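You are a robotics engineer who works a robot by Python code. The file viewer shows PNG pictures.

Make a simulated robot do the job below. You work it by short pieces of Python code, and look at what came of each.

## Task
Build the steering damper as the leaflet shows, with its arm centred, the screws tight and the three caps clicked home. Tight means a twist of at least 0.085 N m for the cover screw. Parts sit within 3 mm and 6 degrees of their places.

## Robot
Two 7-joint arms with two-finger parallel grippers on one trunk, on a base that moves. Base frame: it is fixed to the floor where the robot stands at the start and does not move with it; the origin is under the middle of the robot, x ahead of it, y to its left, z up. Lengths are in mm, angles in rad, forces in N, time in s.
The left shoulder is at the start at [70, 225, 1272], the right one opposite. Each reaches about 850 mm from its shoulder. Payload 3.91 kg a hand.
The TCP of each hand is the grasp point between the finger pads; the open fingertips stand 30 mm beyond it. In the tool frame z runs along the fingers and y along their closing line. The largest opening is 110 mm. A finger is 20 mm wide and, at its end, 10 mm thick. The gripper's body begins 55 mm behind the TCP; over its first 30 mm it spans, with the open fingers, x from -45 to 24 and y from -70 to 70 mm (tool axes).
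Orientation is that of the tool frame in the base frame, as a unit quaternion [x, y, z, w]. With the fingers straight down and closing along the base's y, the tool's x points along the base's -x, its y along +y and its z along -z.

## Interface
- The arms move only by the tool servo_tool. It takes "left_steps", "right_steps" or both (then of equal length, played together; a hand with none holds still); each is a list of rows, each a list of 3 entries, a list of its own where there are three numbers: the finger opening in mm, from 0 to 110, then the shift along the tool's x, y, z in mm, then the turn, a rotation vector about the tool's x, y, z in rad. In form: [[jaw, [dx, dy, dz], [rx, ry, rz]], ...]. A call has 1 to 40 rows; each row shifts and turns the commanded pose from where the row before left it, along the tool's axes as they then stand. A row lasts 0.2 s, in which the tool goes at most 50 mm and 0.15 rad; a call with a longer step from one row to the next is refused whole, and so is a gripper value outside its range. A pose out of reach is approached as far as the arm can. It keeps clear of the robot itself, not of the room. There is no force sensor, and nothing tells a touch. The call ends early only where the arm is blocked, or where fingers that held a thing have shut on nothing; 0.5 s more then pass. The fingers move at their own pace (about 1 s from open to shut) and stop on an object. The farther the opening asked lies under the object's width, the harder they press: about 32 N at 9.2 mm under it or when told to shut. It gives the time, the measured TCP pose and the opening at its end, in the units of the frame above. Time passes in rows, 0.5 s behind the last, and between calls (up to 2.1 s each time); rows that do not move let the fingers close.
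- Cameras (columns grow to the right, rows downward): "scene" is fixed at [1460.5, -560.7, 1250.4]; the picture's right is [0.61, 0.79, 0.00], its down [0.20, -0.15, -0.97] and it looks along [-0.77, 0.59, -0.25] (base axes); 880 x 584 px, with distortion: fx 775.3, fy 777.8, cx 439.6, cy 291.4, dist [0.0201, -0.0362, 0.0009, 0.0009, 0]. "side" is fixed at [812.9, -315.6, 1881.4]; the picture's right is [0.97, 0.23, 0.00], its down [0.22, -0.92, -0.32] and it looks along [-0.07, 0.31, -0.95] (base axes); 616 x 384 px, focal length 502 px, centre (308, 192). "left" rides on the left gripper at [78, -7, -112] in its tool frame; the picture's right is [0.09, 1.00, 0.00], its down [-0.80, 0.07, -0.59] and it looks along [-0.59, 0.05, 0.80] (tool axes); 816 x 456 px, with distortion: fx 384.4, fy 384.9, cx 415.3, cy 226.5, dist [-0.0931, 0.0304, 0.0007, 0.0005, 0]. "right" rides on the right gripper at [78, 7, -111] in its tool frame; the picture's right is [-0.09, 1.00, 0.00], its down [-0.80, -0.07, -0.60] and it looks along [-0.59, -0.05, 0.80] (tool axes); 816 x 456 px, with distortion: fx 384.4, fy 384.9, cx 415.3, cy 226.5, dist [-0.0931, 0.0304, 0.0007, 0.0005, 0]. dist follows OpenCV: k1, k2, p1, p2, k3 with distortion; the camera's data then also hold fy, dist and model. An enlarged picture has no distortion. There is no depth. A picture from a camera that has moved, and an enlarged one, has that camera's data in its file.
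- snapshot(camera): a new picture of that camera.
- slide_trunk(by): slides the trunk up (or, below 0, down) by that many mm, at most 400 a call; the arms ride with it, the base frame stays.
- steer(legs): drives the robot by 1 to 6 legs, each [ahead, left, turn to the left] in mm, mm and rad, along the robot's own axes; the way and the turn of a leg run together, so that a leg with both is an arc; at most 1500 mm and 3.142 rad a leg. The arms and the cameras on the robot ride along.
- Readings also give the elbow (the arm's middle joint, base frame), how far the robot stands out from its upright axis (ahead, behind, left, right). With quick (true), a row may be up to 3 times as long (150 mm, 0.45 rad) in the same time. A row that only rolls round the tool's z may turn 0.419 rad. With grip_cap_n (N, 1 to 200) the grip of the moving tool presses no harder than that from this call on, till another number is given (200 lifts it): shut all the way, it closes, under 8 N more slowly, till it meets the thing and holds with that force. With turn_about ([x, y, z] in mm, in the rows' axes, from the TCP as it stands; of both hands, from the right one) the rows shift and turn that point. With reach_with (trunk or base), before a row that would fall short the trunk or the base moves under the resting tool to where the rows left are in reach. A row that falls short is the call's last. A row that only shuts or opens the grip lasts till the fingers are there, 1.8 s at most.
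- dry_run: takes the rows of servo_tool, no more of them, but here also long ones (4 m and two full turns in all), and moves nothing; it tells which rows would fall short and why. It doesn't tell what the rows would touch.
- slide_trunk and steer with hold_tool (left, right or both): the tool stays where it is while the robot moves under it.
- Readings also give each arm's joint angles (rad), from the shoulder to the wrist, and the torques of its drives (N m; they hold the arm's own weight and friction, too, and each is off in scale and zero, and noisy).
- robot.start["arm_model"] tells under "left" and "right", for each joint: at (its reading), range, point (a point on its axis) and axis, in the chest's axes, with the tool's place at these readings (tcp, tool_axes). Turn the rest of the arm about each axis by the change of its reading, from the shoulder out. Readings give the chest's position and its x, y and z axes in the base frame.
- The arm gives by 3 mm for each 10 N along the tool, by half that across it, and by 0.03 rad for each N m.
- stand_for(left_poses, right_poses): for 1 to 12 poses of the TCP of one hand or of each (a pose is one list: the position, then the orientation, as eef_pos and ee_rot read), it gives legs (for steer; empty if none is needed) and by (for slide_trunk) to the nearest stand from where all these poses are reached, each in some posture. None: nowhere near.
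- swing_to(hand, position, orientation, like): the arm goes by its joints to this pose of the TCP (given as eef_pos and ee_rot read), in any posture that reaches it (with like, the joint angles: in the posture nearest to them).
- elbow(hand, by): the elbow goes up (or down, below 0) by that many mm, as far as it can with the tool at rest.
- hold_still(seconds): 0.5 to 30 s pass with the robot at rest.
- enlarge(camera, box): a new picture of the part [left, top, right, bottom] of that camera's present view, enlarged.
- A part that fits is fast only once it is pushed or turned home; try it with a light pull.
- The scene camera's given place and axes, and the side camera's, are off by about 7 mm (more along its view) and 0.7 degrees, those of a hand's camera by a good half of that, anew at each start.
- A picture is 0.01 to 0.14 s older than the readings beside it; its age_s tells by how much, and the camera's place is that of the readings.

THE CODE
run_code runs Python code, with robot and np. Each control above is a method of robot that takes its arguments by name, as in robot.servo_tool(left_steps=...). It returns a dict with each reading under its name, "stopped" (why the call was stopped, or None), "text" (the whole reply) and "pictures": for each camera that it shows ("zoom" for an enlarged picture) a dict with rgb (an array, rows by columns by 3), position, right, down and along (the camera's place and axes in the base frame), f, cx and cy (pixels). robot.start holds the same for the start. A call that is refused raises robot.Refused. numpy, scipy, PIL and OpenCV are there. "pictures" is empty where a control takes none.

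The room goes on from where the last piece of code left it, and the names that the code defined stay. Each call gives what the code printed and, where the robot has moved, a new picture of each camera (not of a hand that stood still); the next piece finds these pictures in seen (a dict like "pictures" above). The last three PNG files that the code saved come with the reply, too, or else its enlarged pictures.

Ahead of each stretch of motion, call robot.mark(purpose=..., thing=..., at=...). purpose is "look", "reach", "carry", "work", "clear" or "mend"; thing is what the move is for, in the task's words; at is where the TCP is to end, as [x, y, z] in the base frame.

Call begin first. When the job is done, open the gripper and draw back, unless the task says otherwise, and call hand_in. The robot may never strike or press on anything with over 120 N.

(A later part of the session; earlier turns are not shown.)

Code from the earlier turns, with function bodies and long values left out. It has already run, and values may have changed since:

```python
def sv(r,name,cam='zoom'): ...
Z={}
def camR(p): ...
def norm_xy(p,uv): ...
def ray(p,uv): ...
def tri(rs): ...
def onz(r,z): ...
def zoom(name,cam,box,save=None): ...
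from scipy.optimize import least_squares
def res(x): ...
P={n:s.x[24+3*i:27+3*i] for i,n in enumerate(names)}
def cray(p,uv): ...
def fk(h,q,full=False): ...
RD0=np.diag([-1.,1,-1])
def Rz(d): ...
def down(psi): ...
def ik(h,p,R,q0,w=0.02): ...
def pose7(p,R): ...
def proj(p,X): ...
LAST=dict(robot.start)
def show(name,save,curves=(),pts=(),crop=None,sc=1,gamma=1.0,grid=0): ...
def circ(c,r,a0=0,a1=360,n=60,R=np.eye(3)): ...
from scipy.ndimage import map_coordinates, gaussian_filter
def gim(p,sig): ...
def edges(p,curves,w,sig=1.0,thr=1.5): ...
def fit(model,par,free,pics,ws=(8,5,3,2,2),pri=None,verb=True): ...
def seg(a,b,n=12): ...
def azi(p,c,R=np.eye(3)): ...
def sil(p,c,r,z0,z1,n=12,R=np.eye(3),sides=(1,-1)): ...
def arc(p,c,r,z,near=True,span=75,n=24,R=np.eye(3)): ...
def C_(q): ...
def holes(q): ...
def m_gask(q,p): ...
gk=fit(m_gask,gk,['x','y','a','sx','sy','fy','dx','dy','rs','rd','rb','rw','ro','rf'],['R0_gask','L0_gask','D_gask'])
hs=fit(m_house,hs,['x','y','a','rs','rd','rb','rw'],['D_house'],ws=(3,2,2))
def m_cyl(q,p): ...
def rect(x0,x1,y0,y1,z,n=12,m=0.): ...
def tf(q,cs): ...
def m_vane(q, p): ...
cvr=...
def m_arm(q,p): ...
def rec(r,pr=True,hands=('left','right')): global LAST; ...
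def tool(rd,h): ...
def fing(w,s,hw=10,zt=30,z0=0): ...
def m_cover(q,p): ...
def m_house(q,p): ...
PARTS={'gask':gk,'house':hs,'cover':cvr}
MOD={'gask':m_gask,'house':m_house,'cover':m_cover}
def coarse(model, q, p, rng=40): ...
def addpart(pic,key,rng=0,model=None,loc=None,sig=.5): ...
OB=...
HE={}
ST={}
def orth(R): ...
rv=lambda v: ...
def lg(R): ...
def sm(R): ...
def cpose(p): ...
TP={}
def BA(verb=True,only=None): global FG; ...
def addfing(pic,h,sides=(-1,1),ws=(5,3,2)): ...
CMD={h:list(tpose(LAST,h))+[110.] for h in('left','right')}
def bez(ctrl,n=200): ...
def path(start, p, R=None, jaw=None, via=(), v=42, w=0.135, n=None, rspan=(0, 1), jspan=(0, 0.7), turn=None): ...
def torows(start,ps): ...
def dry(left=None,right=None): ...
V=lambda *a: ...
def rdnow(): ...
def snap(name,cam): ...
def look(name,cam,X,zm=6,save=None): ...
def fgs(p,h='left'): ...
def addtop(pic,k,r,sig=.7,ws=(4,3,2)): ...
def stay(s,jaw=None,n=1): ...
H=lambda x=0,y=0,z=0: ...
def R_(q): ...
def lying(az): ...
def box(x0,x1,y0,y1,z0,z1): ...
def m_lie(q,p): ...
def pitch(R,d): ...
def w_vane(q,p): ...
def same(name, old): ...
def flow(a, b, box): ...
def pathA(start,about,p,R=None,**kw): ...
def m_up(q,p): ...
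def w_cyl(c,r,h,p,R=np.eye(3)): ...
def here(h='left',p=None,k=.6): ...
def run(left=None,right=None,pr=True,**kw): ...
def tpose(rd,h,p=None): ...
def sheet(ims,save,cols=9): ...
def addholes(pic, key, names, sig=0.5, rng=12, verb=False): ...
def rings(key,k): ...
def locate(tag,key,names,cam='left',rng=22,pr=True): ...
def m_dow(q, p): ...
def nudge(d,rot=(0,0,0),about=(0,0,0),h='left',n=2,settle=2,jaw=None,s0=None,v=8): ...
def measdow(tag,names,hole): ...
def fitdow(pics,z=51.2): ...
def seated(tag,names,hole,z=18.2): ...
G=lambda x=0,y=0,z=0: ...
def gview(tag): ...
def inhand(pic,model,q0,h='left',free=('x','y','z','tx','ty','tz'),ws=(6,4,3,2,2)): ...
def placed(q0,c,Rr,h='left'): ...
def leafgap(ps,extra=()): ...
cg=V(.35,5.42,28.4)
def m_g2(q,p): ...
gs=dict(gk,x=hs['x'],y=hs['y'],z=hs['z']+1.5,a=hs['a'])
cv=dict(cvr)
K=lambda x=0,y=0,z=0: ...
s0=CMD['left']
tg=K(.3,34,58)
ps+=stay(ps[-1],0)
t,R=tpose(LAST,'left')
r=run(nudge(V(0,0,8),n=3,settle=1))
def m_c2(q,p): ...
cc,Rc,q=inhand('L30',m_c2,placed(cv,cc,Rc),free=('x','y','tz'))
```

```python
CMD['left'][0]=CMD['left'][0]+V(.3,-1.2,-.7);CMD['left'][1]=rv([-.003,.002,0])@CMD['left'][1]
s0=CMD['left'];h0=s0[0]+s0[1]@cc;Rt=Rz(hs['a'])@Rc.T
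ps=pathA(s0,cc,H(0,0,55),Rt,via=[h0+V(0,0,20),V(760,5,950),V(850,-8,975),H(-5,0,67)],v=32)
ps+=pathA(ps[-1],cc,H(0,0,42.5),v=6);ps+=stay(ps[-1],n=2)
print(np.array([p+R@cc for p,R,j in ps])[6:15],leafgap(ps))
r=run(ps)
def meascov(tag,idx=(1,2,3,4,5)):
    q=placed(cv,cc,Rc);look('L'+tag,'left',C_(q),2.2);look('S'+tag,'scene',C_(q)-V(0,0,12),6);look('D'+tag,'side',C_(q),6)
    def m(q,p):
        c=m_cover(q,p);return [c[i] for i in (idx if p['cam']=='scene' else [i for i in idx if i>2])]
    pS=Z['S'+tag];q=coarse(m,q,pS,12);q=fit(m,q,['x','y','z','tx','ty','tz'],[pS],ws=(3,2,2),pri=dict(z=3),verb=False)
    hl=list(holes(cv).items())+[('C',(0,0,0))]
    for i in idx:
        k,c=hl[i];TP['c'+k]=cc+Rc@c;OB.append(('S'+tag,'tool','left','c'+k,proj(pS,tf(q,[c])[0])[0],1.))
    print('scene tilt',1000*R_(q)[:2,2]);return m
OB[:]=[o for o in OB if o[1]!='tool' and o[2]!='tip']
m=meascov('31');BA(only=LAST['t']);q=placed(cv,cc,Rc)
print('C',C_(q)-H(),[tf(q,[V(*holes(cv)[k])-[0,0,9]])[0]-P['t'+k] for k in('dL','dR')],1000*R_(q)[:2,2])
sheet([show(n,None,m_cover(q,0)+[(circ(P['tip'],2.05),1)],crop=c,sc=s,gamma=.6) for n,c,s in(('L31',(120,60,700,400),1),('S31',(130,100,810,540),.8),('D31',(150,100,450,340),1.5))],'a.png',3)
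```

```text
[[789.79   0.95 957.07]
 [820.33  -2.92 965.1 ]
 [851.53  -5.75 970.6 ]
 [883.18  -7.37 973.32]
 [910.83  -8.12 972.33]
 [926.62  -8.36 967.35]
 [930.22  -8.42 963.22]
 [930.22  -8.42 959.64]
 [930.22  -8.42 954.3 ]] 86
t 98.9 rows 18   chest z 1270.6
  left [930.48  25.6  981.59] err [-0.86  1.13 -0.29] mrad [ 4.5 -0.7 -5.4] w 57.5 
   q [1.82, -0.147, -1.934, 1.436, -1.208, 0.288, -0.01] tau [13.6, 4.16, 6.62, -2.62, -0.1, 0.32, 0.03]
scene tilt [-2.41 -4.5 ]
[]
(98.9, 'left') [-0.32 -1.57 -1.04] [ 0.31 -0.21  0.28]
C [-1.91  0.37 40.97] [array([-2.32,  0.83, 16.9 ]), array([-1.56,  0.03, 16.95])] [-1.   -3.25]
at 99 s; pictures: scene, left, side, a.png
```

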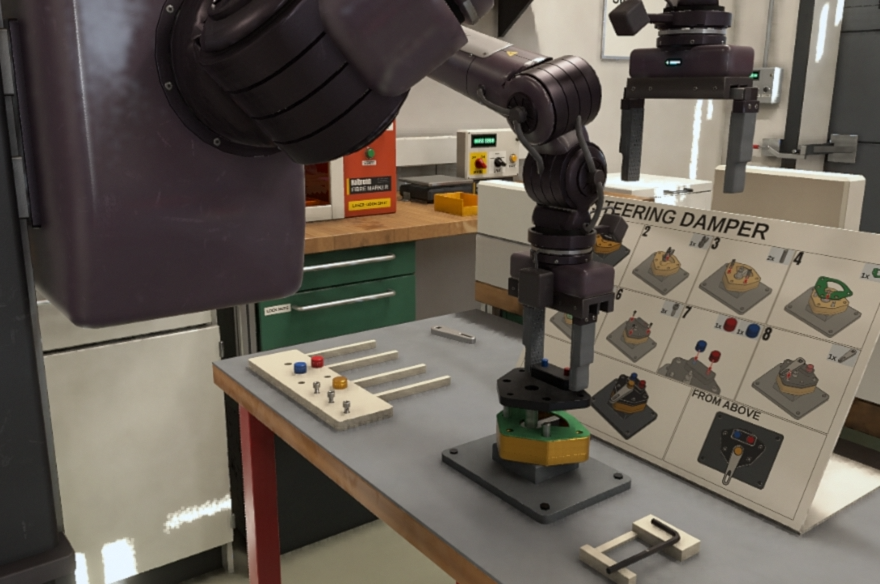

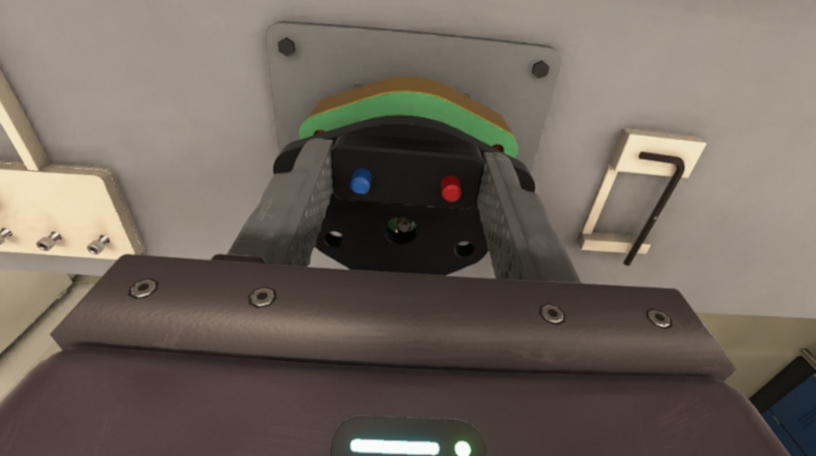

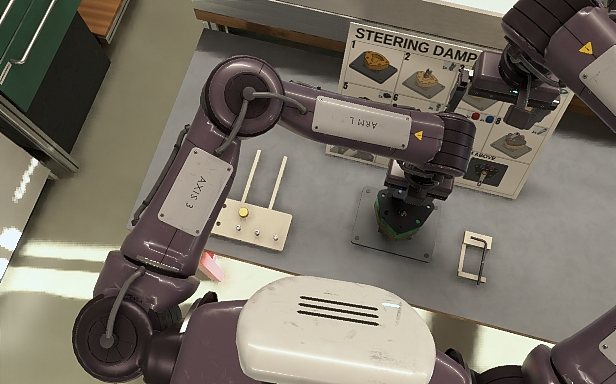

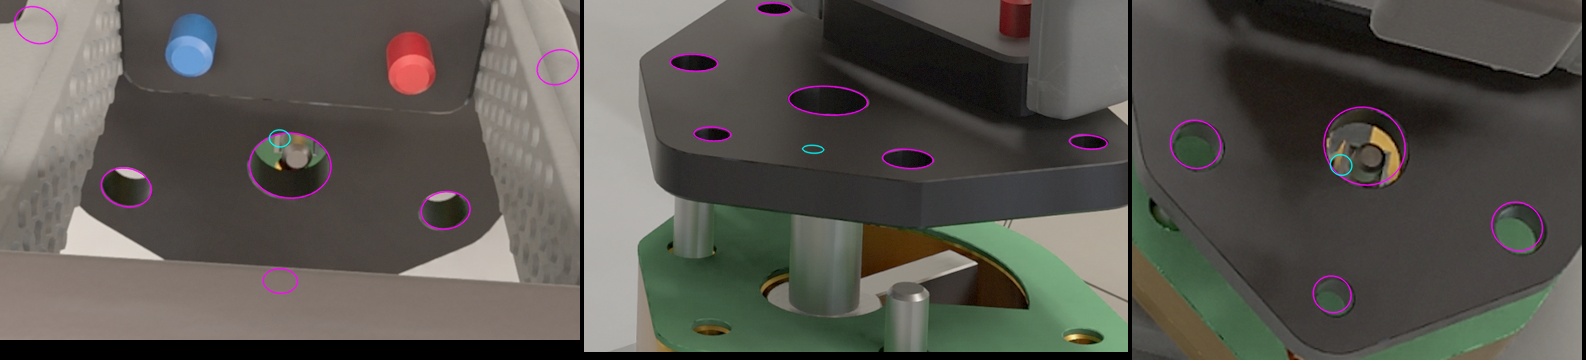

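```python
P['tip']=H()+V(-.06,-.46,38.13);OB[:]=[o for o in OB if o[1]!='tool']
def m_c3(q,p):
    c=m_cover(q,p);return c[1:] if p['cam']=='scene' else c[2:]
def meascov(tag,m=m_c3):
    q=placed(cv,cc,Rc);look('S'+tag,'scene',C_(q)-V(0,0,8),6);look('D'+tag,'side',C_(q),6)
    q=fit(m,q,['x','y','z','tx','ty','tz'],['S'+tag,'D'+tag],ws=(8,6,4,3,2,2),pri=dict(tx=.3,ty=.3,tz=.3))
    print('C',C_(q)-H(),[tf(q,[V(*holes(cv)[k])-[0,0,9]])[0]-P['t'+k] for k in('dL','dR')],'rot',1000*lg(R_(q)@Rz(hs['a']).T))
    sheet([show(n,None,m_cover(q,0),crop=c,sc=s,gamma=.6) for n,c,s in(('S'+tag,(130,100,810,500),.9),('D'+tag,(150,100,450,340),1.5))],'a.png',3);return q
q=meascov('31');d=H()+V(-.05,-.25,0)-C_(q);assert np.linalg.norm(d[:2])<3
ps=nudge(V(d[0],d[1],-.5),-lg(R_(q)@Rz(hs['a']+.15).T),cc,n=2,settle=1);ps+=nudge(V(0,0,d[2]+.5+30.5),s0=ps[-1],v=4,settle=2)
r=run(ps);q=meascov('32',lambda q,p:m_c3(q,p)[:-1])
```

```text
{'x': np.float64(928.81), 'y': np.float64(-8.47), 'z': np.float64(949.45), 'tx': 0.07, 'ty': -0.01, 'tz': 0.07} med 0.25 n 362 / 365
C [-1.41 -0.05 41.23] [array([-1.81,  0.39, 17.14]), array([-1.05, -0.34, 17.21])] rot [ 4.46 -1.19 -4.39]
t 100.7 rows 9   chest z 1270.6
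  left [932.02  24.92 970.42] err [-0.48  0.5  -0.58] mrad [ 2.6  4.1 -1.3] w 57.5 
   q [1.798, -0.166, -1.95, 1.41, -1.203, 0.283, -0.01] tau [14.09, 3.64, 6.73, -2.35, -0.17, 0.29, 0.11]
{'x': np.float64(930.93), 'y': np.float64(-9.12), 'z': np.float64(938.75), 'tx': 0.05, 'ty': -0.03, 'tz': -0.11} med 0.23 n 285 / 285
C [ 0.71 -0.7  30.53] [array([ 0.32, -0.57,  6.67]), array([ 1.09, -0.79,  6.37])] rot [-0.98  4.84  3.82]
at 101 s; pictures: scene, left, side, a.png
```

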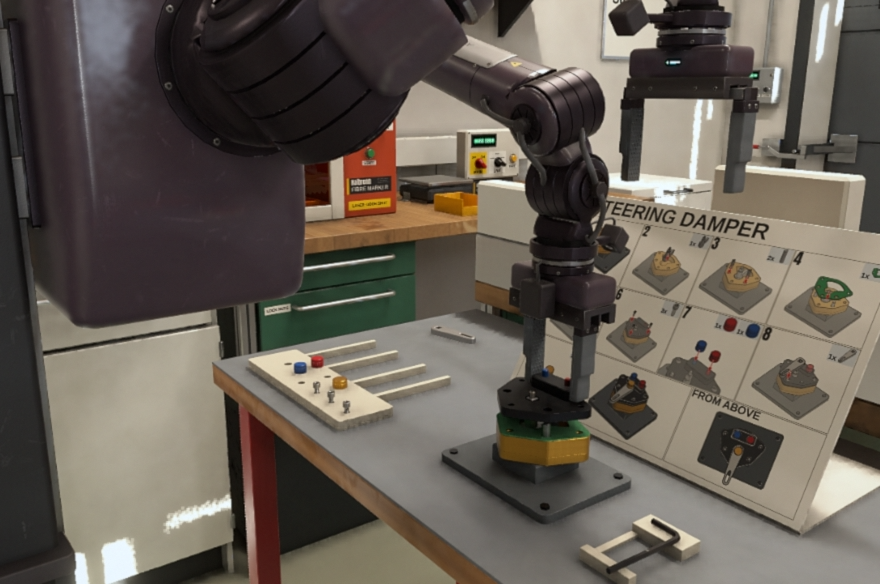

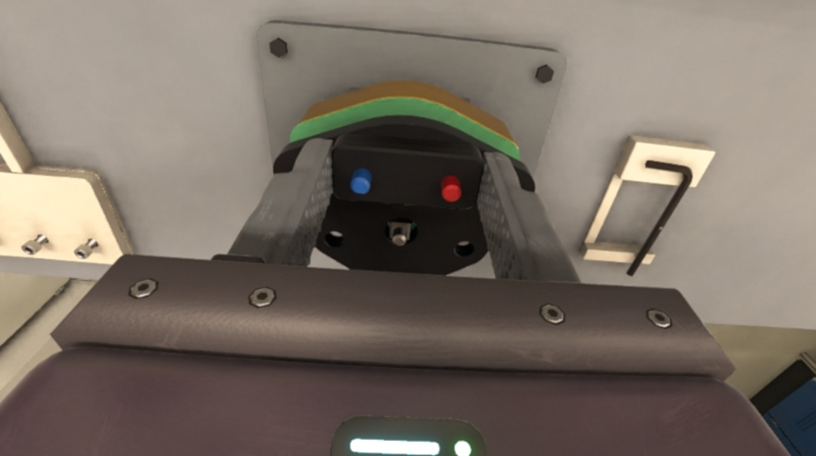

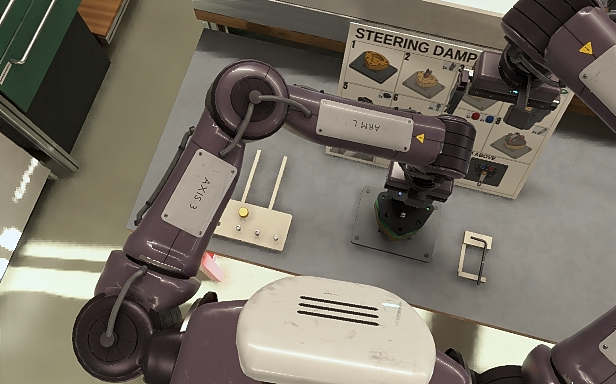

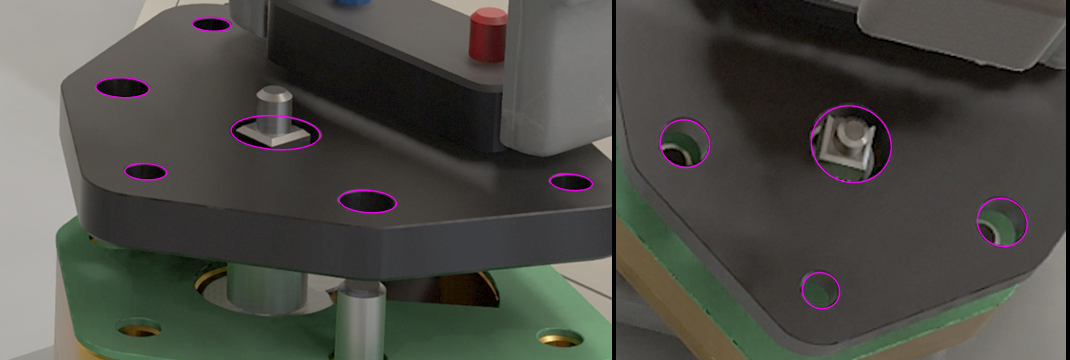

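```python
ps=nudge(V(-.6,.55,-.5),(0,-.003,-.002),cc,n=1,settle=2);ps+=nudge(V(0,0,-20.3),s0=ps[-1],v=3.2,settle=2)
r=run(ps)
def m_c4(q,p):
    c=m_cover(q,p);return [c[1],c[2]]+tf(q,[circ(holes(q)[k],q['rd'],250,380,24) for k in('dL','dR')]) if p['cam']=='scene' else [c[2]]+tf(q,[circ(holes(q)[k],q['rd'],180,320,24) for k in('dL','dR')])
q=meascov('33',m_c4)
```

```text
t 103.6 rows 14   chest z 1271.0
  left [931.98  26.19 950.82] err [0.11 1.22 0.62] mrad [ 0.3  4.4 -0.3] w 57.5 
   q [1.759, -0.175, -1.977, 1.388, -1.175, 0.258, -0.021] tau [13.36, 2.98, 6.26, -1.88, 0.29, -0.07, 0.14]
{'x': np.float64(930.27), 'y': np.float64(-8.46), 'z': np.float64(919.62), 'tx': 0.18, 'ty': -0.08, 'tz': -0.16} med 0.17 n 260 / 261
C [ 0.05 -0.04 11.41] [array([ -0.32,   0.16, -12.57]), array([  0.45,  -0.19, -12.64])] rot [-1.01  1.13  1.81]
at 104 s; pictures: scene, left, side, a.png
```

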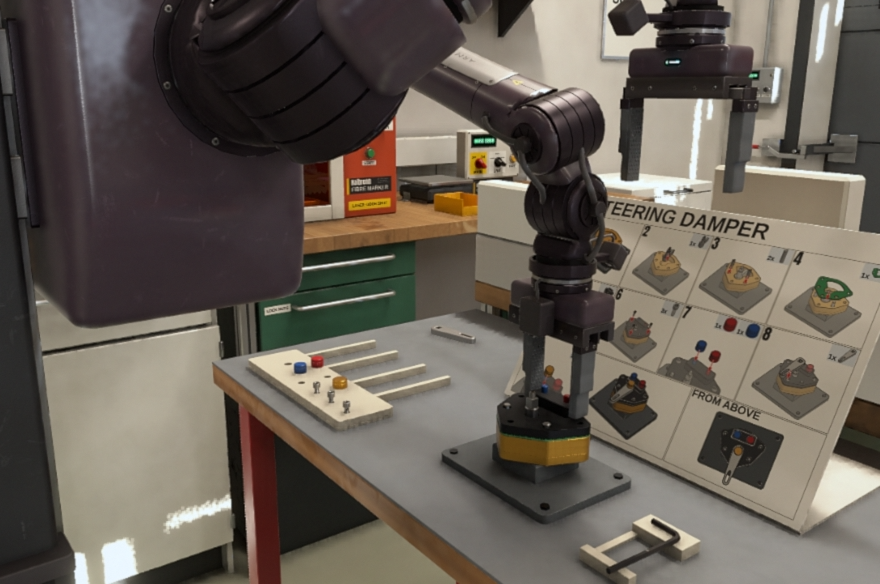

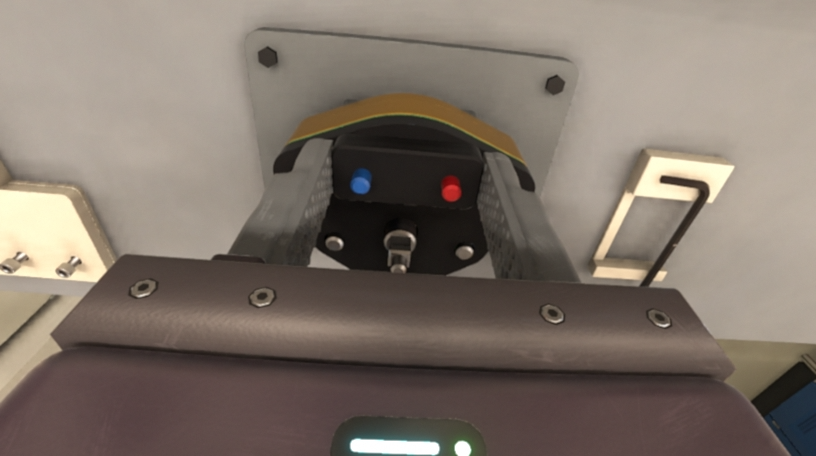

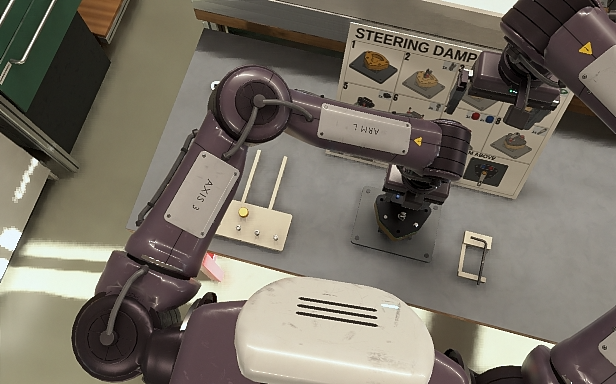

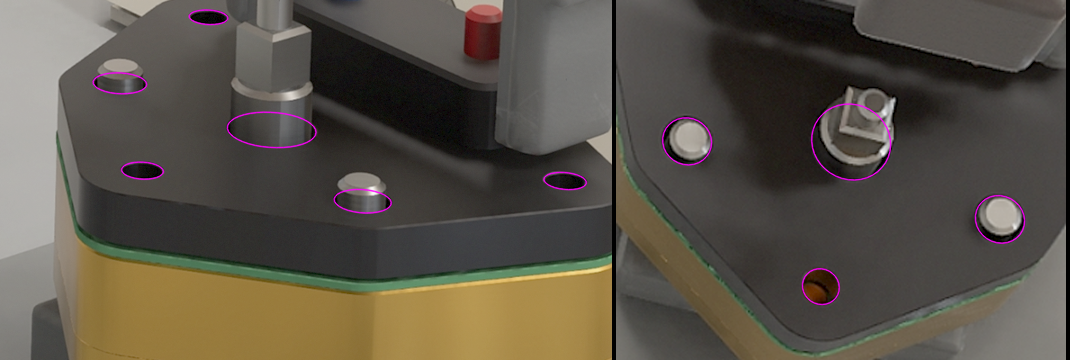

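```python
robot.mark(purpose='clear',thing='cover',at=[float(x) for x in CMD['left'][0]]);run(stay(CMD['left'],68),pr=False)
robot.mark(purpose='reach',thing='first cover screw',at=[float(x) for x in P['sc3']+V(0,0,23)])
CMD['left'][0]=CMD['left'][0]+V(0,.6,0)
s0=CMD['left'];tg=P['sc3']+V(0,0,38)
ps=path(s0,tg,down(62),22,turn=153,via=[s0[0]+V(0,0,30),s0[0]+V(-10,0,55),tg+V(80,30,75),tg+V(0,0,40)],v=42,w=.147,jspan=(.4,.8),rspan=(.14,.97))
print(len(ps),leafgap(ps),[p[0].round() for p in ps[2:7]]);r=run(ps+stay(ps[-1],n=1))
ca=dict(cv,x=hs['x'],y=hs['y'],z=hs['z']+11.4,a=hs['a'])
look('S34h','scene',H(0,0,12),6);look('D34h','side',H(0,0,12),6)
def m_c5(q,p): return m_cover(q,p)[:3]
ca=fit(m_c5,ca,['x','y','z','a'],['S34h','D34h'],ws=(3,2,2));print(C_(ca)-H());PARTS['cov3']=ca
for pic in('S34h','D34h'): addpart(pic,'cov3',model=m_c5,loc=list(holes(ca).values())[:3])
look('L34','left',P['sc3'],5);look('S34','scene',P['sc3'],6)
def w_scr(c,p,R=np.eye(3),L=17): return w_cyl(c,4.9,6,p,R)+w_cyl(c-R@V(0,0,6),3,L,p,R)
sheet([show(n,None,w_scr(P['sc3'],Z[n])+fgs(Z[n]),crop=c,sc=s) for n,c,s in(('L34',(230,50,590,400),1),('S34',(340,190,540,420),1.5))]+[show('S34h',None,crop=(140,140,820,520),sc=.92,gamma=.7)],'a.png',3)
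```

```text
26 86 [array([931.,  26., 963.]), array([930.,  25., 973.]), array([925.,  23., 985.]), array([913.,  18., 993.]), array([899.,  10., 996.])]
t 110.9 rows 27   chest z 1272.2
  left [691.19 -94.92 915.07] err [-1.48  0.2   0.37] mrad [-1.4  0.2  0.1] w 21.8 
   q [1.681, 0.672, -2.072, 2.278, -1.18, -0.211, 2.62] tau [9.73, -0.88, 5.14, 1.9, 0.01, 0.11, 0.18]
{'x': np.float64(930.22), 'y': np.float64(-8.37), 'z': np.float64(919.68), 'a': np.float64(-1.45)} med 0.24 n 180 / 180
[-0.01  0.05 11.46]
S34h {'x': np.float64(930.51), 'y': np.float64(-8.64), 'z': np.float64(919.84), 'a': np.float64(-1.53), 'tx': 0.04, 'ty': -0.06} med 0.02 n 165 / 165
D34h {'x': np.float64(930.23), 'y': np.float64(-8.39), 'z': np.float64(919.73), 'a': np.float64(-1.38), 'tx': 0.16, 'ty': 0.43} med 0.04 n 165 / 165
at 111 s; pictures: scene, left, side, a.png
```

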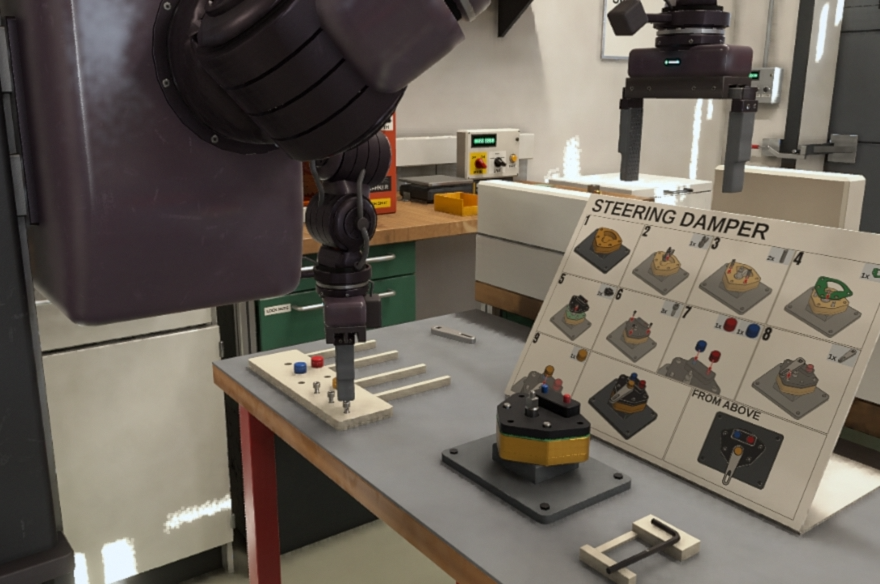

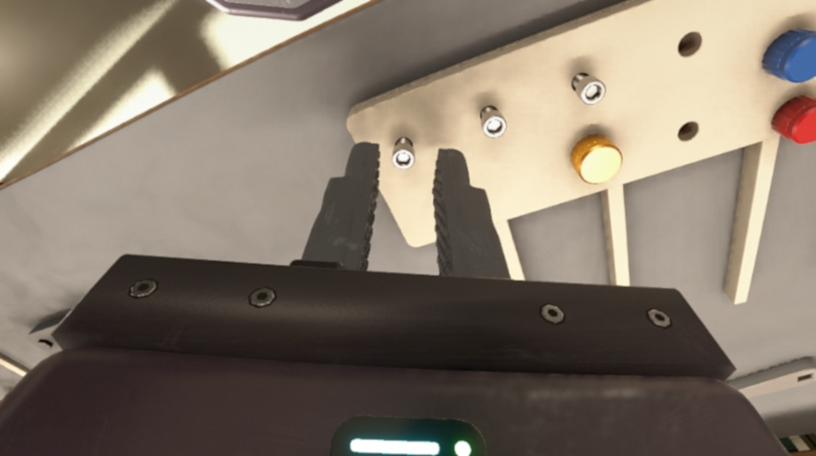

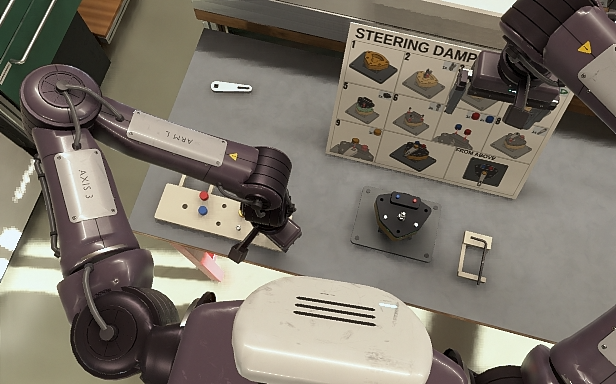

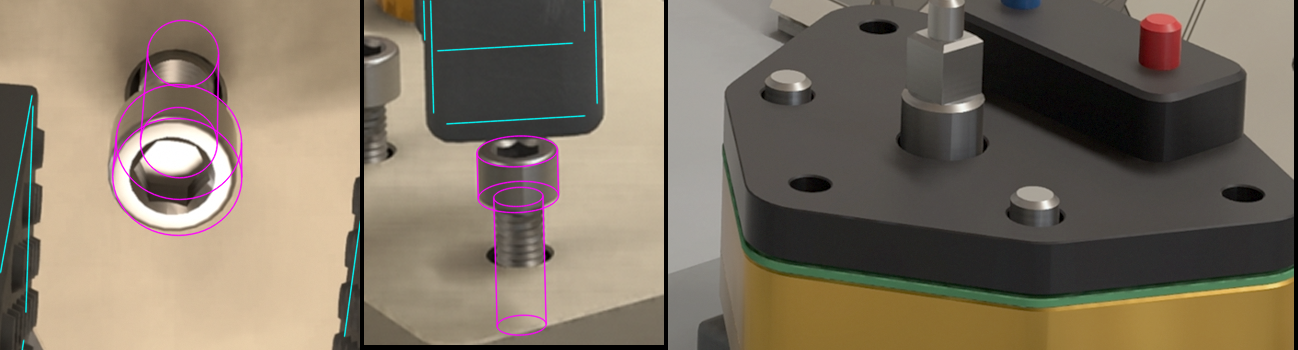

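```python
def m_head(q,p):
    c=C_(q);R=R_(q)
    if p['cam']=='scene': return sil(p,c,5,-5.3,-1,R=R)+[arc(p,c,5,-.5,False,60,R=R),arc(p,c,5,-5.7,True,70,R=R)]
    return [circ(c,q.get('ri',3.3),R=R,n=40),arc(p,c,5,-.5,False,80,R=R,n=40),circ(c,q.get('ro',4.5),R=R,n=40)]
def relhead(pic,c):
    q=dict(x=c[0],y=c[1],z=c[2]);q=fit(m_head,coarse(m_head,q,Z[pic],18),['x','y'],[pic],ws=(4,3,2),verb=False);return C_(q)
c=relhead('L34',P['sc3']);fit(m_head,dict(x=c[0],y=c[1],z=c[2],ri=3.3,ro=4.5),['x','y','ri','ro'],['L34'],ws=(3,2))
t,R=tpose(LAST,'left');d=c+V(0,0,23)-t;print(d)
ps=nudge(d,v=8,settle=1,jaw=18);ps+=stay(ps[-1],0);r=run(ps,pr=False);print(r['left_gripper_width']);assert 6<r['left_gripper_width']<10.5
A=lambda x=0,y=0,z=0:C_(ca)+Rz(ca['a'])@V(x,y,z)
SH={k:A(*holes(ca)[k]) for k in 'LRF'}
robot.mark(purpose='carry',thing='first cover screw',at=[float(x) for x in SH['F']+V(0,0,35)])
CMD['left'][0]=CMD['left'][0]+V(-1.2,.2,0)
s0=CMD['left'];tg=SH['F']+V(0,0,46+5)
ps=path(s0,tg,down(62),via=[s0[0]+V(0,0,25),s0[0]+V(5,0,45),V(840,-55,985),tg+V(-5,-2,15)],v=30);ps+=stay(ps[-1],n=2)
r=run(ps)
t,R=tpose(LAST,'left');look('L35','left',t+R@V(0,0,35),5);look('S35','scene',SH['F']+V(0,0,10),6);look('D35','side',SH['F']+V(0,0,10),6)
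sheet([show(n,None,w_scr(t+R@V(0,0,23),Z[n])+m_c5(ca,0),crop=c,sc=s,gamma=.7) for n,c,s in(('L35',(280,20,540,430),1),('S35',(350,170,530,390),1.85),('D35',(240,120,380,260),2.9))],'a.png',3)
```

```text
{'x': np.float64(692.95), 'y': np.float64(-95.4), 'ri': 3.24, 'ro': 4.44} med 0.29 n 120 / 120
[  1.77  -0.52 -15.37]
8.8
t 116.8 rows 15   chest z 1271.4
  left [929.02 -39.59 969.73] err [-0.44 -1.23 -0.95] mrad [ 0.6 -2.  -1.6] w 8.8 
   q [1.765, -0.113, -1.864, 1.642, -1.239, 0.164, 2.834] tau [12.45, 3.19, 6.71, -1.05, -0.09, 0.22, 0.05]
at 117 s; pictures: scene, left, side, a.png
```

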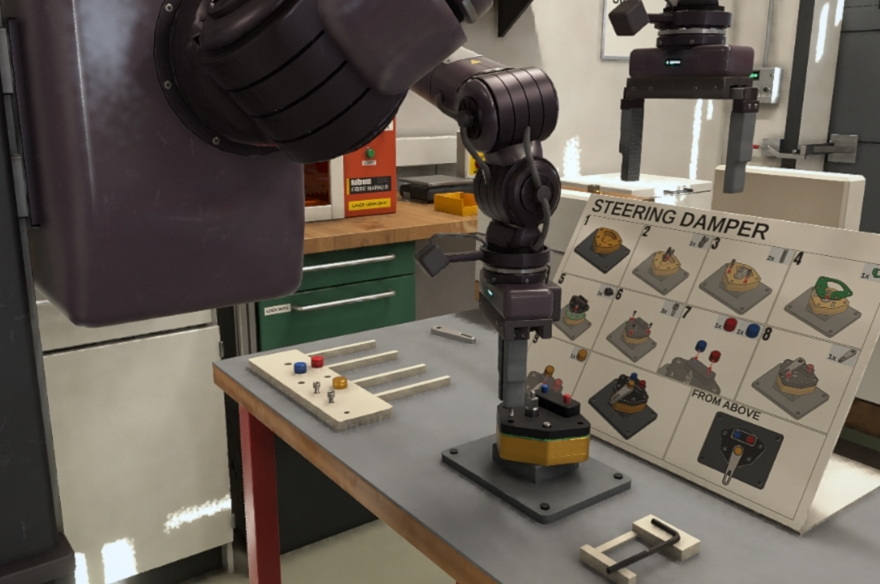

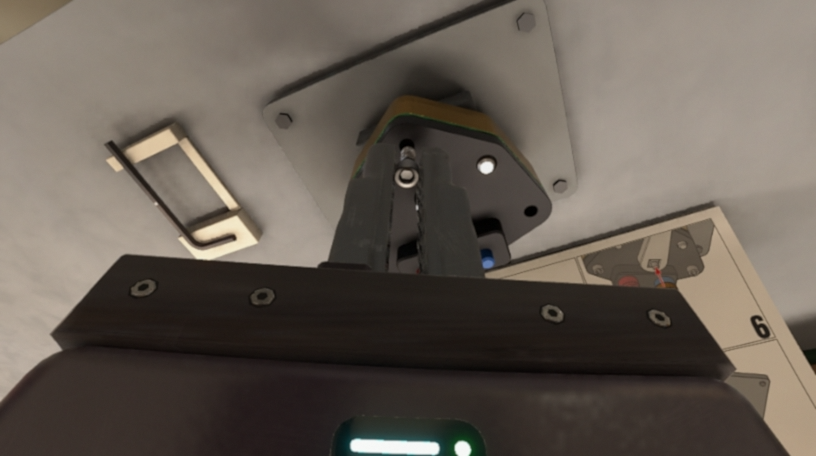

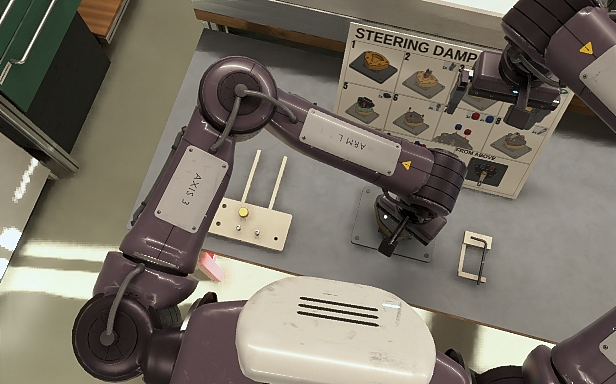

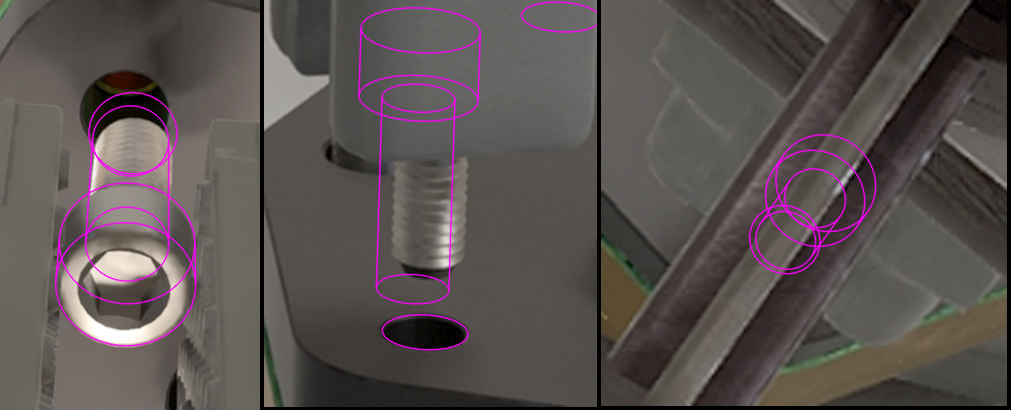

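```python
for k,c,r_ in(('tdL',H(*holes(hs)['dL'])+V(0,0,15),3),('tdR',H(*holes(hs)['dR'])+V(0,0,15),3),('tip',H(0,0,38.1),2.0),('pB',A(-17,34,20),2.5),('pR',A(17,34,20),2.5)):
    q=fit(lambda q,p:[circ(C_(q),r_)],dict(x=c[0],y=c[1],z=c[2]),['x','y','z'],['S34h','D34h'],ws=(3,2,1.5),verb=False);P[k]=C_(q);print(k,C_(q)-c)
def raybox(o,X,lo,hi):
    d=X-o;d=np.where(abs(d)<1e-9,1e-9,d);a=(lo-o)/d;b=(hi-o)/d
    t0=np.minimum(a,b).max(1);t1=np.maximum(a,b).min(1);return (t0<t1)&(t0<.999)&(t1>0)
def visible(p,X,hands=('left',)):
    o=cpose(p)[0];hid=np.zeros(len(X),bool)
    for h in hands:
        t,R=tpose(p['rd'],h);w=p['rd'][h+'_gripper_width']/2-.3;o_=R.T@(o-t);X_=(X-t)@R
        for lo,hi in[((-11,w,-55),(11,w+11.5,31)),((-11,-w-11.5,-55),(11,-w,31)),((-11,w,-55),(11,w+15,4)),((-11,-w-15,-55),(11,-w,4)),((-45,-70,-110),(24,70,-55))]: hid|=raybox(o_,X_,V(*lo),V(*hi))
    Ra=Rz(ca['a']);o_=Ra.T@(o-A());X_=(X-A())@Ra
    for lo,hi in[((-30,21,0),(30,47,12.5)),((-7.5,-7.5,0),(7.5,7.5,9)),((-5.5,-5.5,0),(5.5,5.5,19.5)),((-3.5,-3.5,0),(3.5,3.5,24))]: hid|=raybox(o_,X_,V(*lo),V(*hi))
    return ~hid
_edges=edges;OCC=[False]
def edges(p,curves,w,sig=1.0,thr=1.5):
    a,b,c=_edges(p,curves,w,sig,thr)
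    return (a,b,c*visible(p,np.vstack(curves))) if OCC[0] else (a,b,c)
LM={'hL':(SH['L'],3.55),'hR':(SH['R'],3.55),'hF':(SH['F'],3.55),'tdL':(P['tdL'],3),'tdR':(P['tdR'],3),'tip':(P['tip'],2.05),'pB':(P['pB'],2.5),'pR':(P['pR'],2.5)}
def loc(tag,skip=(),h='left',pr=True,zpri=None):
    # hand pose from the landmarks on the cover; stored in ST
    k0=(LAST['t'],h);ST.pop(k0,None);p0=snap(None,h);t0,R0=tpose(LAST,h,p0);obs=[];ims=[]
    for k,(c,r) in LM.items():
        u,v=proj(p0,c)[0]
        if k in skip or not(20<u<796 and 14<v<300) or visible(p0,circ(c,r+.5,n=16)).mean()<.8: continue
        p=look('_lm',h,c,4);m=lambda q,p:[circ(C_(q),r)];q=dict(x=c[0],y=c[1],z=c[2])
        if k[0]=='s': m=m_head
        q=fit(m,coarse(m,q,p,22),['x','y'],[p],ws=(3,2,1.5),verb=False);uv=proj(p,C_(q))[0];o,d=cray(p,uv);obs.append((k,c,R0.T@d))
        u,v=np.clip(uv,60,[756,393]).astype(int);ims.append(show(p,None,m(q,p),crop=(u-60,v-60,u+60,v+60),gamma=.7))
    def f(x):
        t=t0+x[:3];R=rv(x[3:])@R0;o=t+R@HE[h][:3]
        return np.r_[np.concatenate([np.cross(R@d,c-o) for k,c,d in obs])/.08,(x[:3]-BIAS)/.55,x[3:]/.001,[] if zpri is None else [(t[2]-zpri)/.1]]
    s=least_squares(f,np.zeros(6),loss='cauchy',f_scale=2,x_scale=[1,1,1,.002,.002,.002]) if not obs else least_squares(f,least_squares(f,np.zeros(6),loss='soft_l1',x_scale=[1,1,1,.002,.002,.002]).x,loss='cauchy',f_scale=2.5,x_scale=[1,1,1,.002,.002,.002])
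    t=t0+s.x[:3];R=rv(s.x[3:])@R0;tr,Rr=tool(LAST,h);ST[k0]=np.r_[t-tr,lg(R@Rr.T)]
    if pr: print('loc',s.x[:3],{k:round(float(np.linalg.norm(s.fun[3*i:3*i+3])*.08),2) for i,(k,c,d) in enumerate(obs)})
    return ims
BIAS=V(.5,-.6,0)
def m_scr(q,p):  # origin: top of head
    c=C_(q);R=R_(q);L=q['L']
    if p['cam']=='scene': return sil(p,c,2.9,-6-L+1.2,-9,R=R,n=24)+[arc(p,c,2.2,-6-L,True,40,R=R)]+m_head(q,p)
    return m_head(q,p)+sil(p,c,2.95,-6-L+1.2,-16,R=R)+[arc(p,c,3,-6-L+1,True,70,R=R)]
def measscr(tag,hole,L=16,free=()):
    ims=loc(tag,skip=('h'+hole,));t,R=tpose(LAST,'left');look('L'+tag,'left',t+R@V(0,0,35),5);look('S'+tag,'scene',SH[hole]+V(0,0,10),6)
    c=t+R@V(0,0,23);q=dict(x=c[0],y=c[1],z=c[2],B=R@RD0,tx=0,ty=0,L=L,ri=3.24,ro=4.44)
    OCC[0]=True;q=fit(m_scr,q,['x','y','z','tx','ty',*free],['L'+tag,'S'+tag],ws=(8,6,4,3,2,2),pri=dict(tx=1,ty=1,z=1));OCC[0]=False
    tip=C_(q)-R_(q)[:,2]*(6+q['L']);print('head in tool',R.T@(C_(q)-t),'tip in tool',R.T@(tip-t),'tip-hole',tip-SH[hole],'tilt',1000*R_(q)[:2,2])
    sheet([show(n,None,m_scr(q,Z[n])+m_c5(ca,0),crop=c,sc=s,gamma=.7) for n,c,s in(('L'+tag,(280,20,540,400),1),('S'+tag,(360,170,520,380),1.8))]+[np.vstack(ims[:3])],'a.png');return q,tip
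q,tip=measscr('35','F',free=('L',))
```

```text
tdL [ 0.36 -0.25  0.01]
tdR [-0.37  0.16  0.02]
tip [-0.26  0.03  0.  ]
pB [-0.01  0.09  0.08]
pR [-0.02  0.08  0.03]
loc [-0.04  1.72  0.57] {'hL': 0.02, 'tdL': 0.02}
{'x': np.float64(929.22), 'y': np.float64(-37.68), 'z': np.float64(947.52), 'tx': -0.94, 'ty': 1.61, 'L': 15.56} med 0.24 n 266 / 387
head in tool [-0.25 -0.1  22.78] tip in tool [ 0.34  0.27 44.32] tip-hole [-0.8   0.35  6.3 ] tilt [26.3  15.52]
at 117 s; pictures: a.png
```

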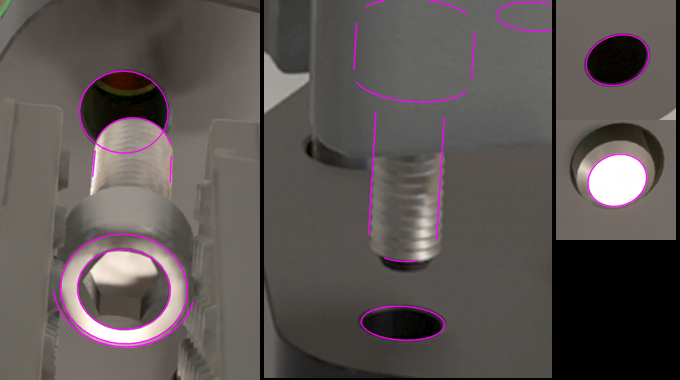

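```python
t,R=tpose(LAST,'left');CMD['left'][0]=t.copy()
ps=nudge(V(.65,-.5,-3.5),n=2,settle=1);ps+=nudge(V(0,0,-15.8),s0=ps[-1],v=4,settle=2)
r=run(ps)
def state(tag,hole,skip=(),zt=23):
    ims=loc(tag,skip=('h'+hole,'s'+hole,*skip));t,R=tpose(LAST,'left');look('L'+tag,'left',t+R@V(0,0,25),5);look('S'+tag,'scene',SH[hole]+V(0,0,10),6)
    c=relhead('L'+tag,t+R@V(0,0,zt));print('tcp-hole',t-SH[hole],'tcp-cmd',t-CMD['left'][0],'head-hole',c-SH[hole],'in tool',R.T@(c-t))
    sheet([show(n,None,w_cyl(c,5,6,Z[n])+fgs(Z[n]),crop=cr,sc=s,gamma=.7) for n,cr,s in(('L'+tag,(280,60,540,400),1),('S'+tag,(320,170,560,400),1.5))]+([np.vstack(ims[:3])] if ims else []),'a.png')
state('36','F')
```

```text
t 119.1 rows 11   chest z 1271.1
  left [930.02 -39.25 952.12] err [ 0.4  -0.88  1.12] mrad [ 0.3 -2.2 -1.5] w 8.8 
   q [1.744, -0.131, -1.908, 1.623, -1.201, 0.148, 2.831] tau [11.64, 2.52, 6.26, -0.94, 0.43, -0.1, 0.12]
loc [-0.72  0.84  0.14] {'hL': 0.06, 'tdL': 0.08}
tcp-hole [-0.15 -0.05 32.59] tcp-cmd [-0.32 -0.04  1.27] head-hole [0.05 0.12 9.59] in tool [-0.22 -0.05 23.  ]
at 119 s; pictures: scene, left, side, a.png
```

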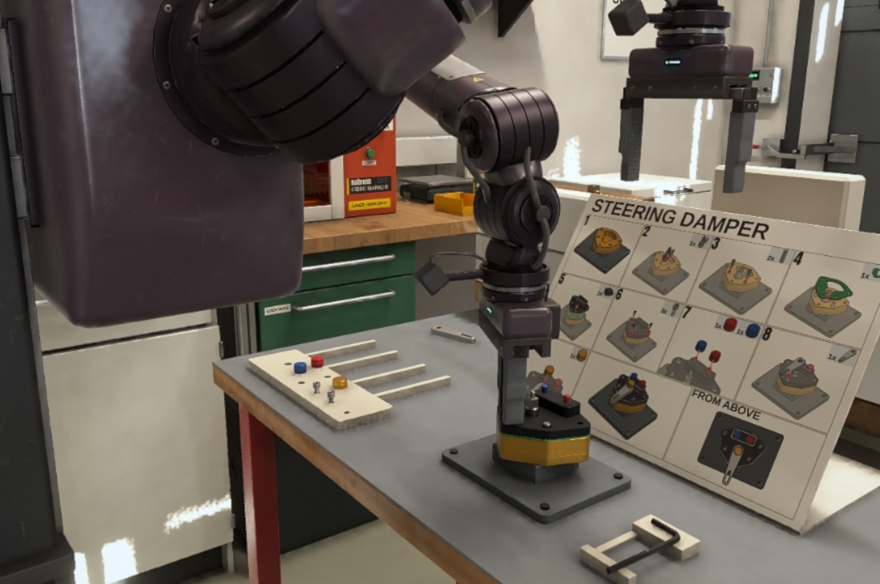

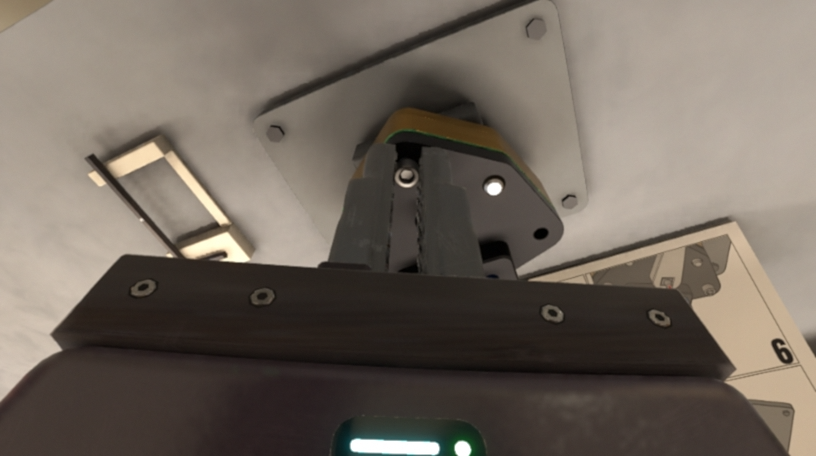

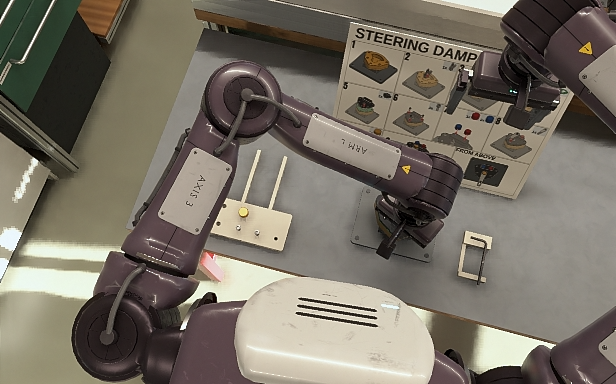

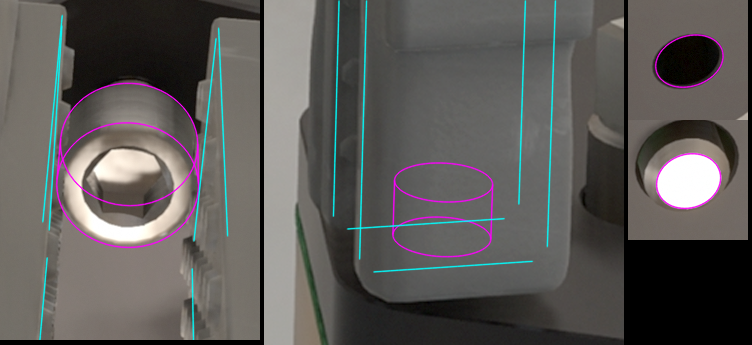

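```python
def roll(s0,deg,step=.415):
    n=int(np.ceil(abs(np.radians(deg))/step));return [(s0[0],s0[1]@rv([0,0,np.radians(deg)*(i+1)/n]),s0[2]) for i in range(n)]
robot.mark(purpose='work',thing='first cover screw',at=[float(x) for x in SH['F']+V(0,0,31.5)])
ps=roll(CMD['left'],288);print(torows(CMD['left'],ps)[:2])
r=run(ps+stay(ps[-1]))
state('37','F')
```

```text
[[0.0, [0.0, 0.0, 0.0], [-0.0, 0.0, 0.386658]], [0.0, [0.0, 0.0, 0.0], [-0.0, 0.0, 0.386658]]]
t 122.2 rows 14   chest z 1271.9
  left [929.83 -39.3  951.68] err [ 0.21 -0.93  0.69] mrad [ 5.7  0.4 -2.9] w 8.7 
   q [1.962, -0.223, -2.101, 1.679, -0.92, 0.305, -2.047] tau [11.62, 4.21, 5.71, -1.81, 0.0, 0.93, 0.06]
loc [-0.25  0.41  0.07] {'hR': 0.08, 'tdR': 0.06, 'pR': 0.08}
tcp-hole [ 0.13 -0.53 32.08] tcp-cmd [-0.04 -0.52  0.76] head-hole [ 0.03 -0.14  9.08] in tool [-0.24 -0.11 23.  ]
at 122 s; pictures: scene, left, side, a.png
```

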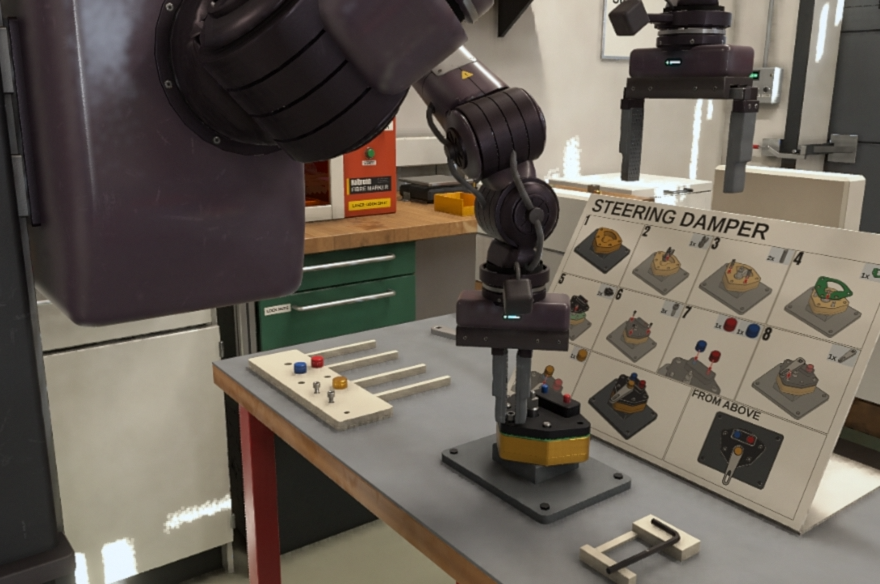

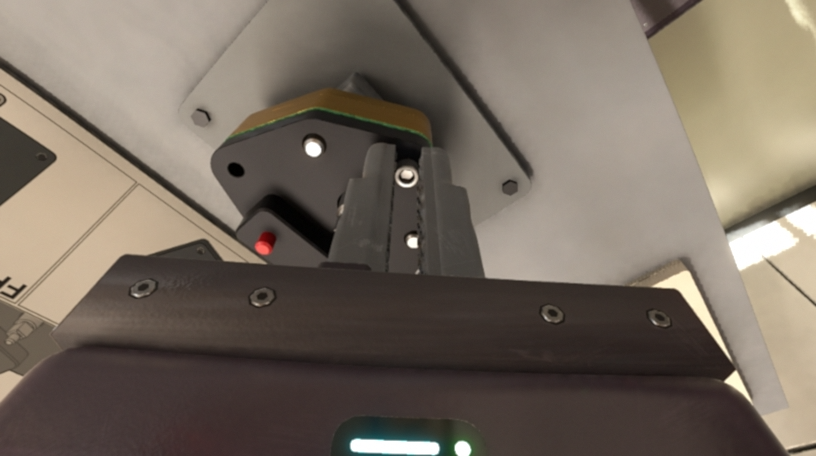

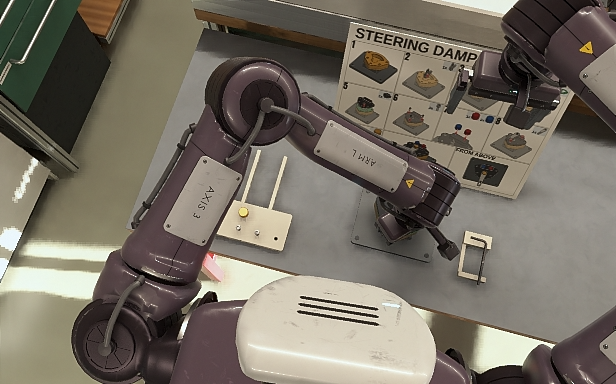

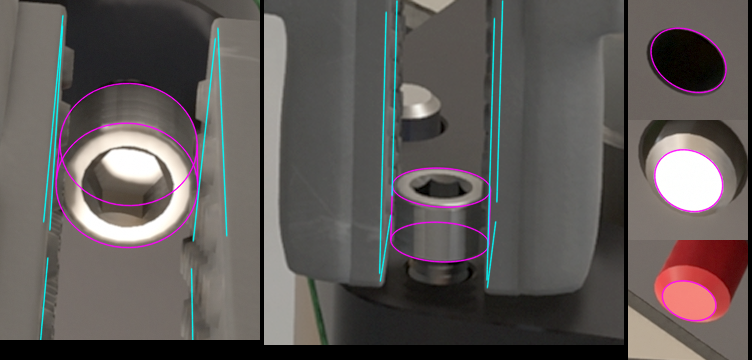

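```python
def headz(pic,hole,z0):
    m=lambda q,p:[circ(C_(q),3.24,n=40),arc(p,C_(q),5,-5.7,True,45),arc(p,C_(q),4.5,0,False,45),arc(p,C_(q),4.5,0,True,45)]
    best=None
    for dz in(-.6,0,.6):
        q=fit(m,dict(x=SH[hole][0],y=SH[hole][1],z=SH[hole][2]+z0+dz),['z'],[pic],ws=(2,1.5,1.5),verb=False)
        g=np.linalg.norm(np.stack(np.gradient(gim(Z[pic],1.),axis=(0,1))),axis=(0,3));uv=proj(Z[pic],m(q,Z[pic])[0]);s=map_coordinates(g,[uv[:,1],uv[:,0]],order=1).mean()
        if best is None or s>best[0]: best=(s,q['z']-SH[hole][2])
    return round(best[1],2)
print('now',headz('S37','F',9))
def fstroke(back,fwd):
    ps=stay(CMD['left'],14.5);ps+=roll(ps[-1],-back);ps+=stay(ps[-1]);ps+=stay(ps[-1],0);ps+=roll(ps[-1],fwd);return run(ps+stay(ps[-1]))
ps=stay(CMD['left'],14.5);ps+=[(ps[-1][0]+V(0,.2,.6),ps[-1][1],14.5)];ps+=roll(ps[-1],-288);ps+=stay(ps[-1]);ps+=stay(ps[-1],0);ps+=roll(ps[-1],300);run(ps+stay(ps[-1]))
state('38','F');print(headz('S38','F',8.2))
```

```text
now 9.1
t 129.7 rows 31   chest z 1271.6
  left [929.58 -38.58 950.74] err [-0.05 -0.41 -0.85] mrad [ 3.9  1.9 -0.9] w 8.7 
   q [1.972, -0.23, -2.112, 1.676, -0.904, 0.318, -2.25] tau [12.42, 5.43, 5.8, -3.67, 0.37, -0.08, 0.09]
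loc [-0.27  0.05  1.02] {'hR': 0.03, 'tdR': 0.04}
tcp-hole [-0.15 -0.17 32.08] tcp-cmd [-0.32 -0.36  0.16] head-hole [ 0.21 -0.52  9.08] in tool [ 0.59 -0.1  23.  ]
8.29
at 130 s; pictures: scene, left, side, a.png
```

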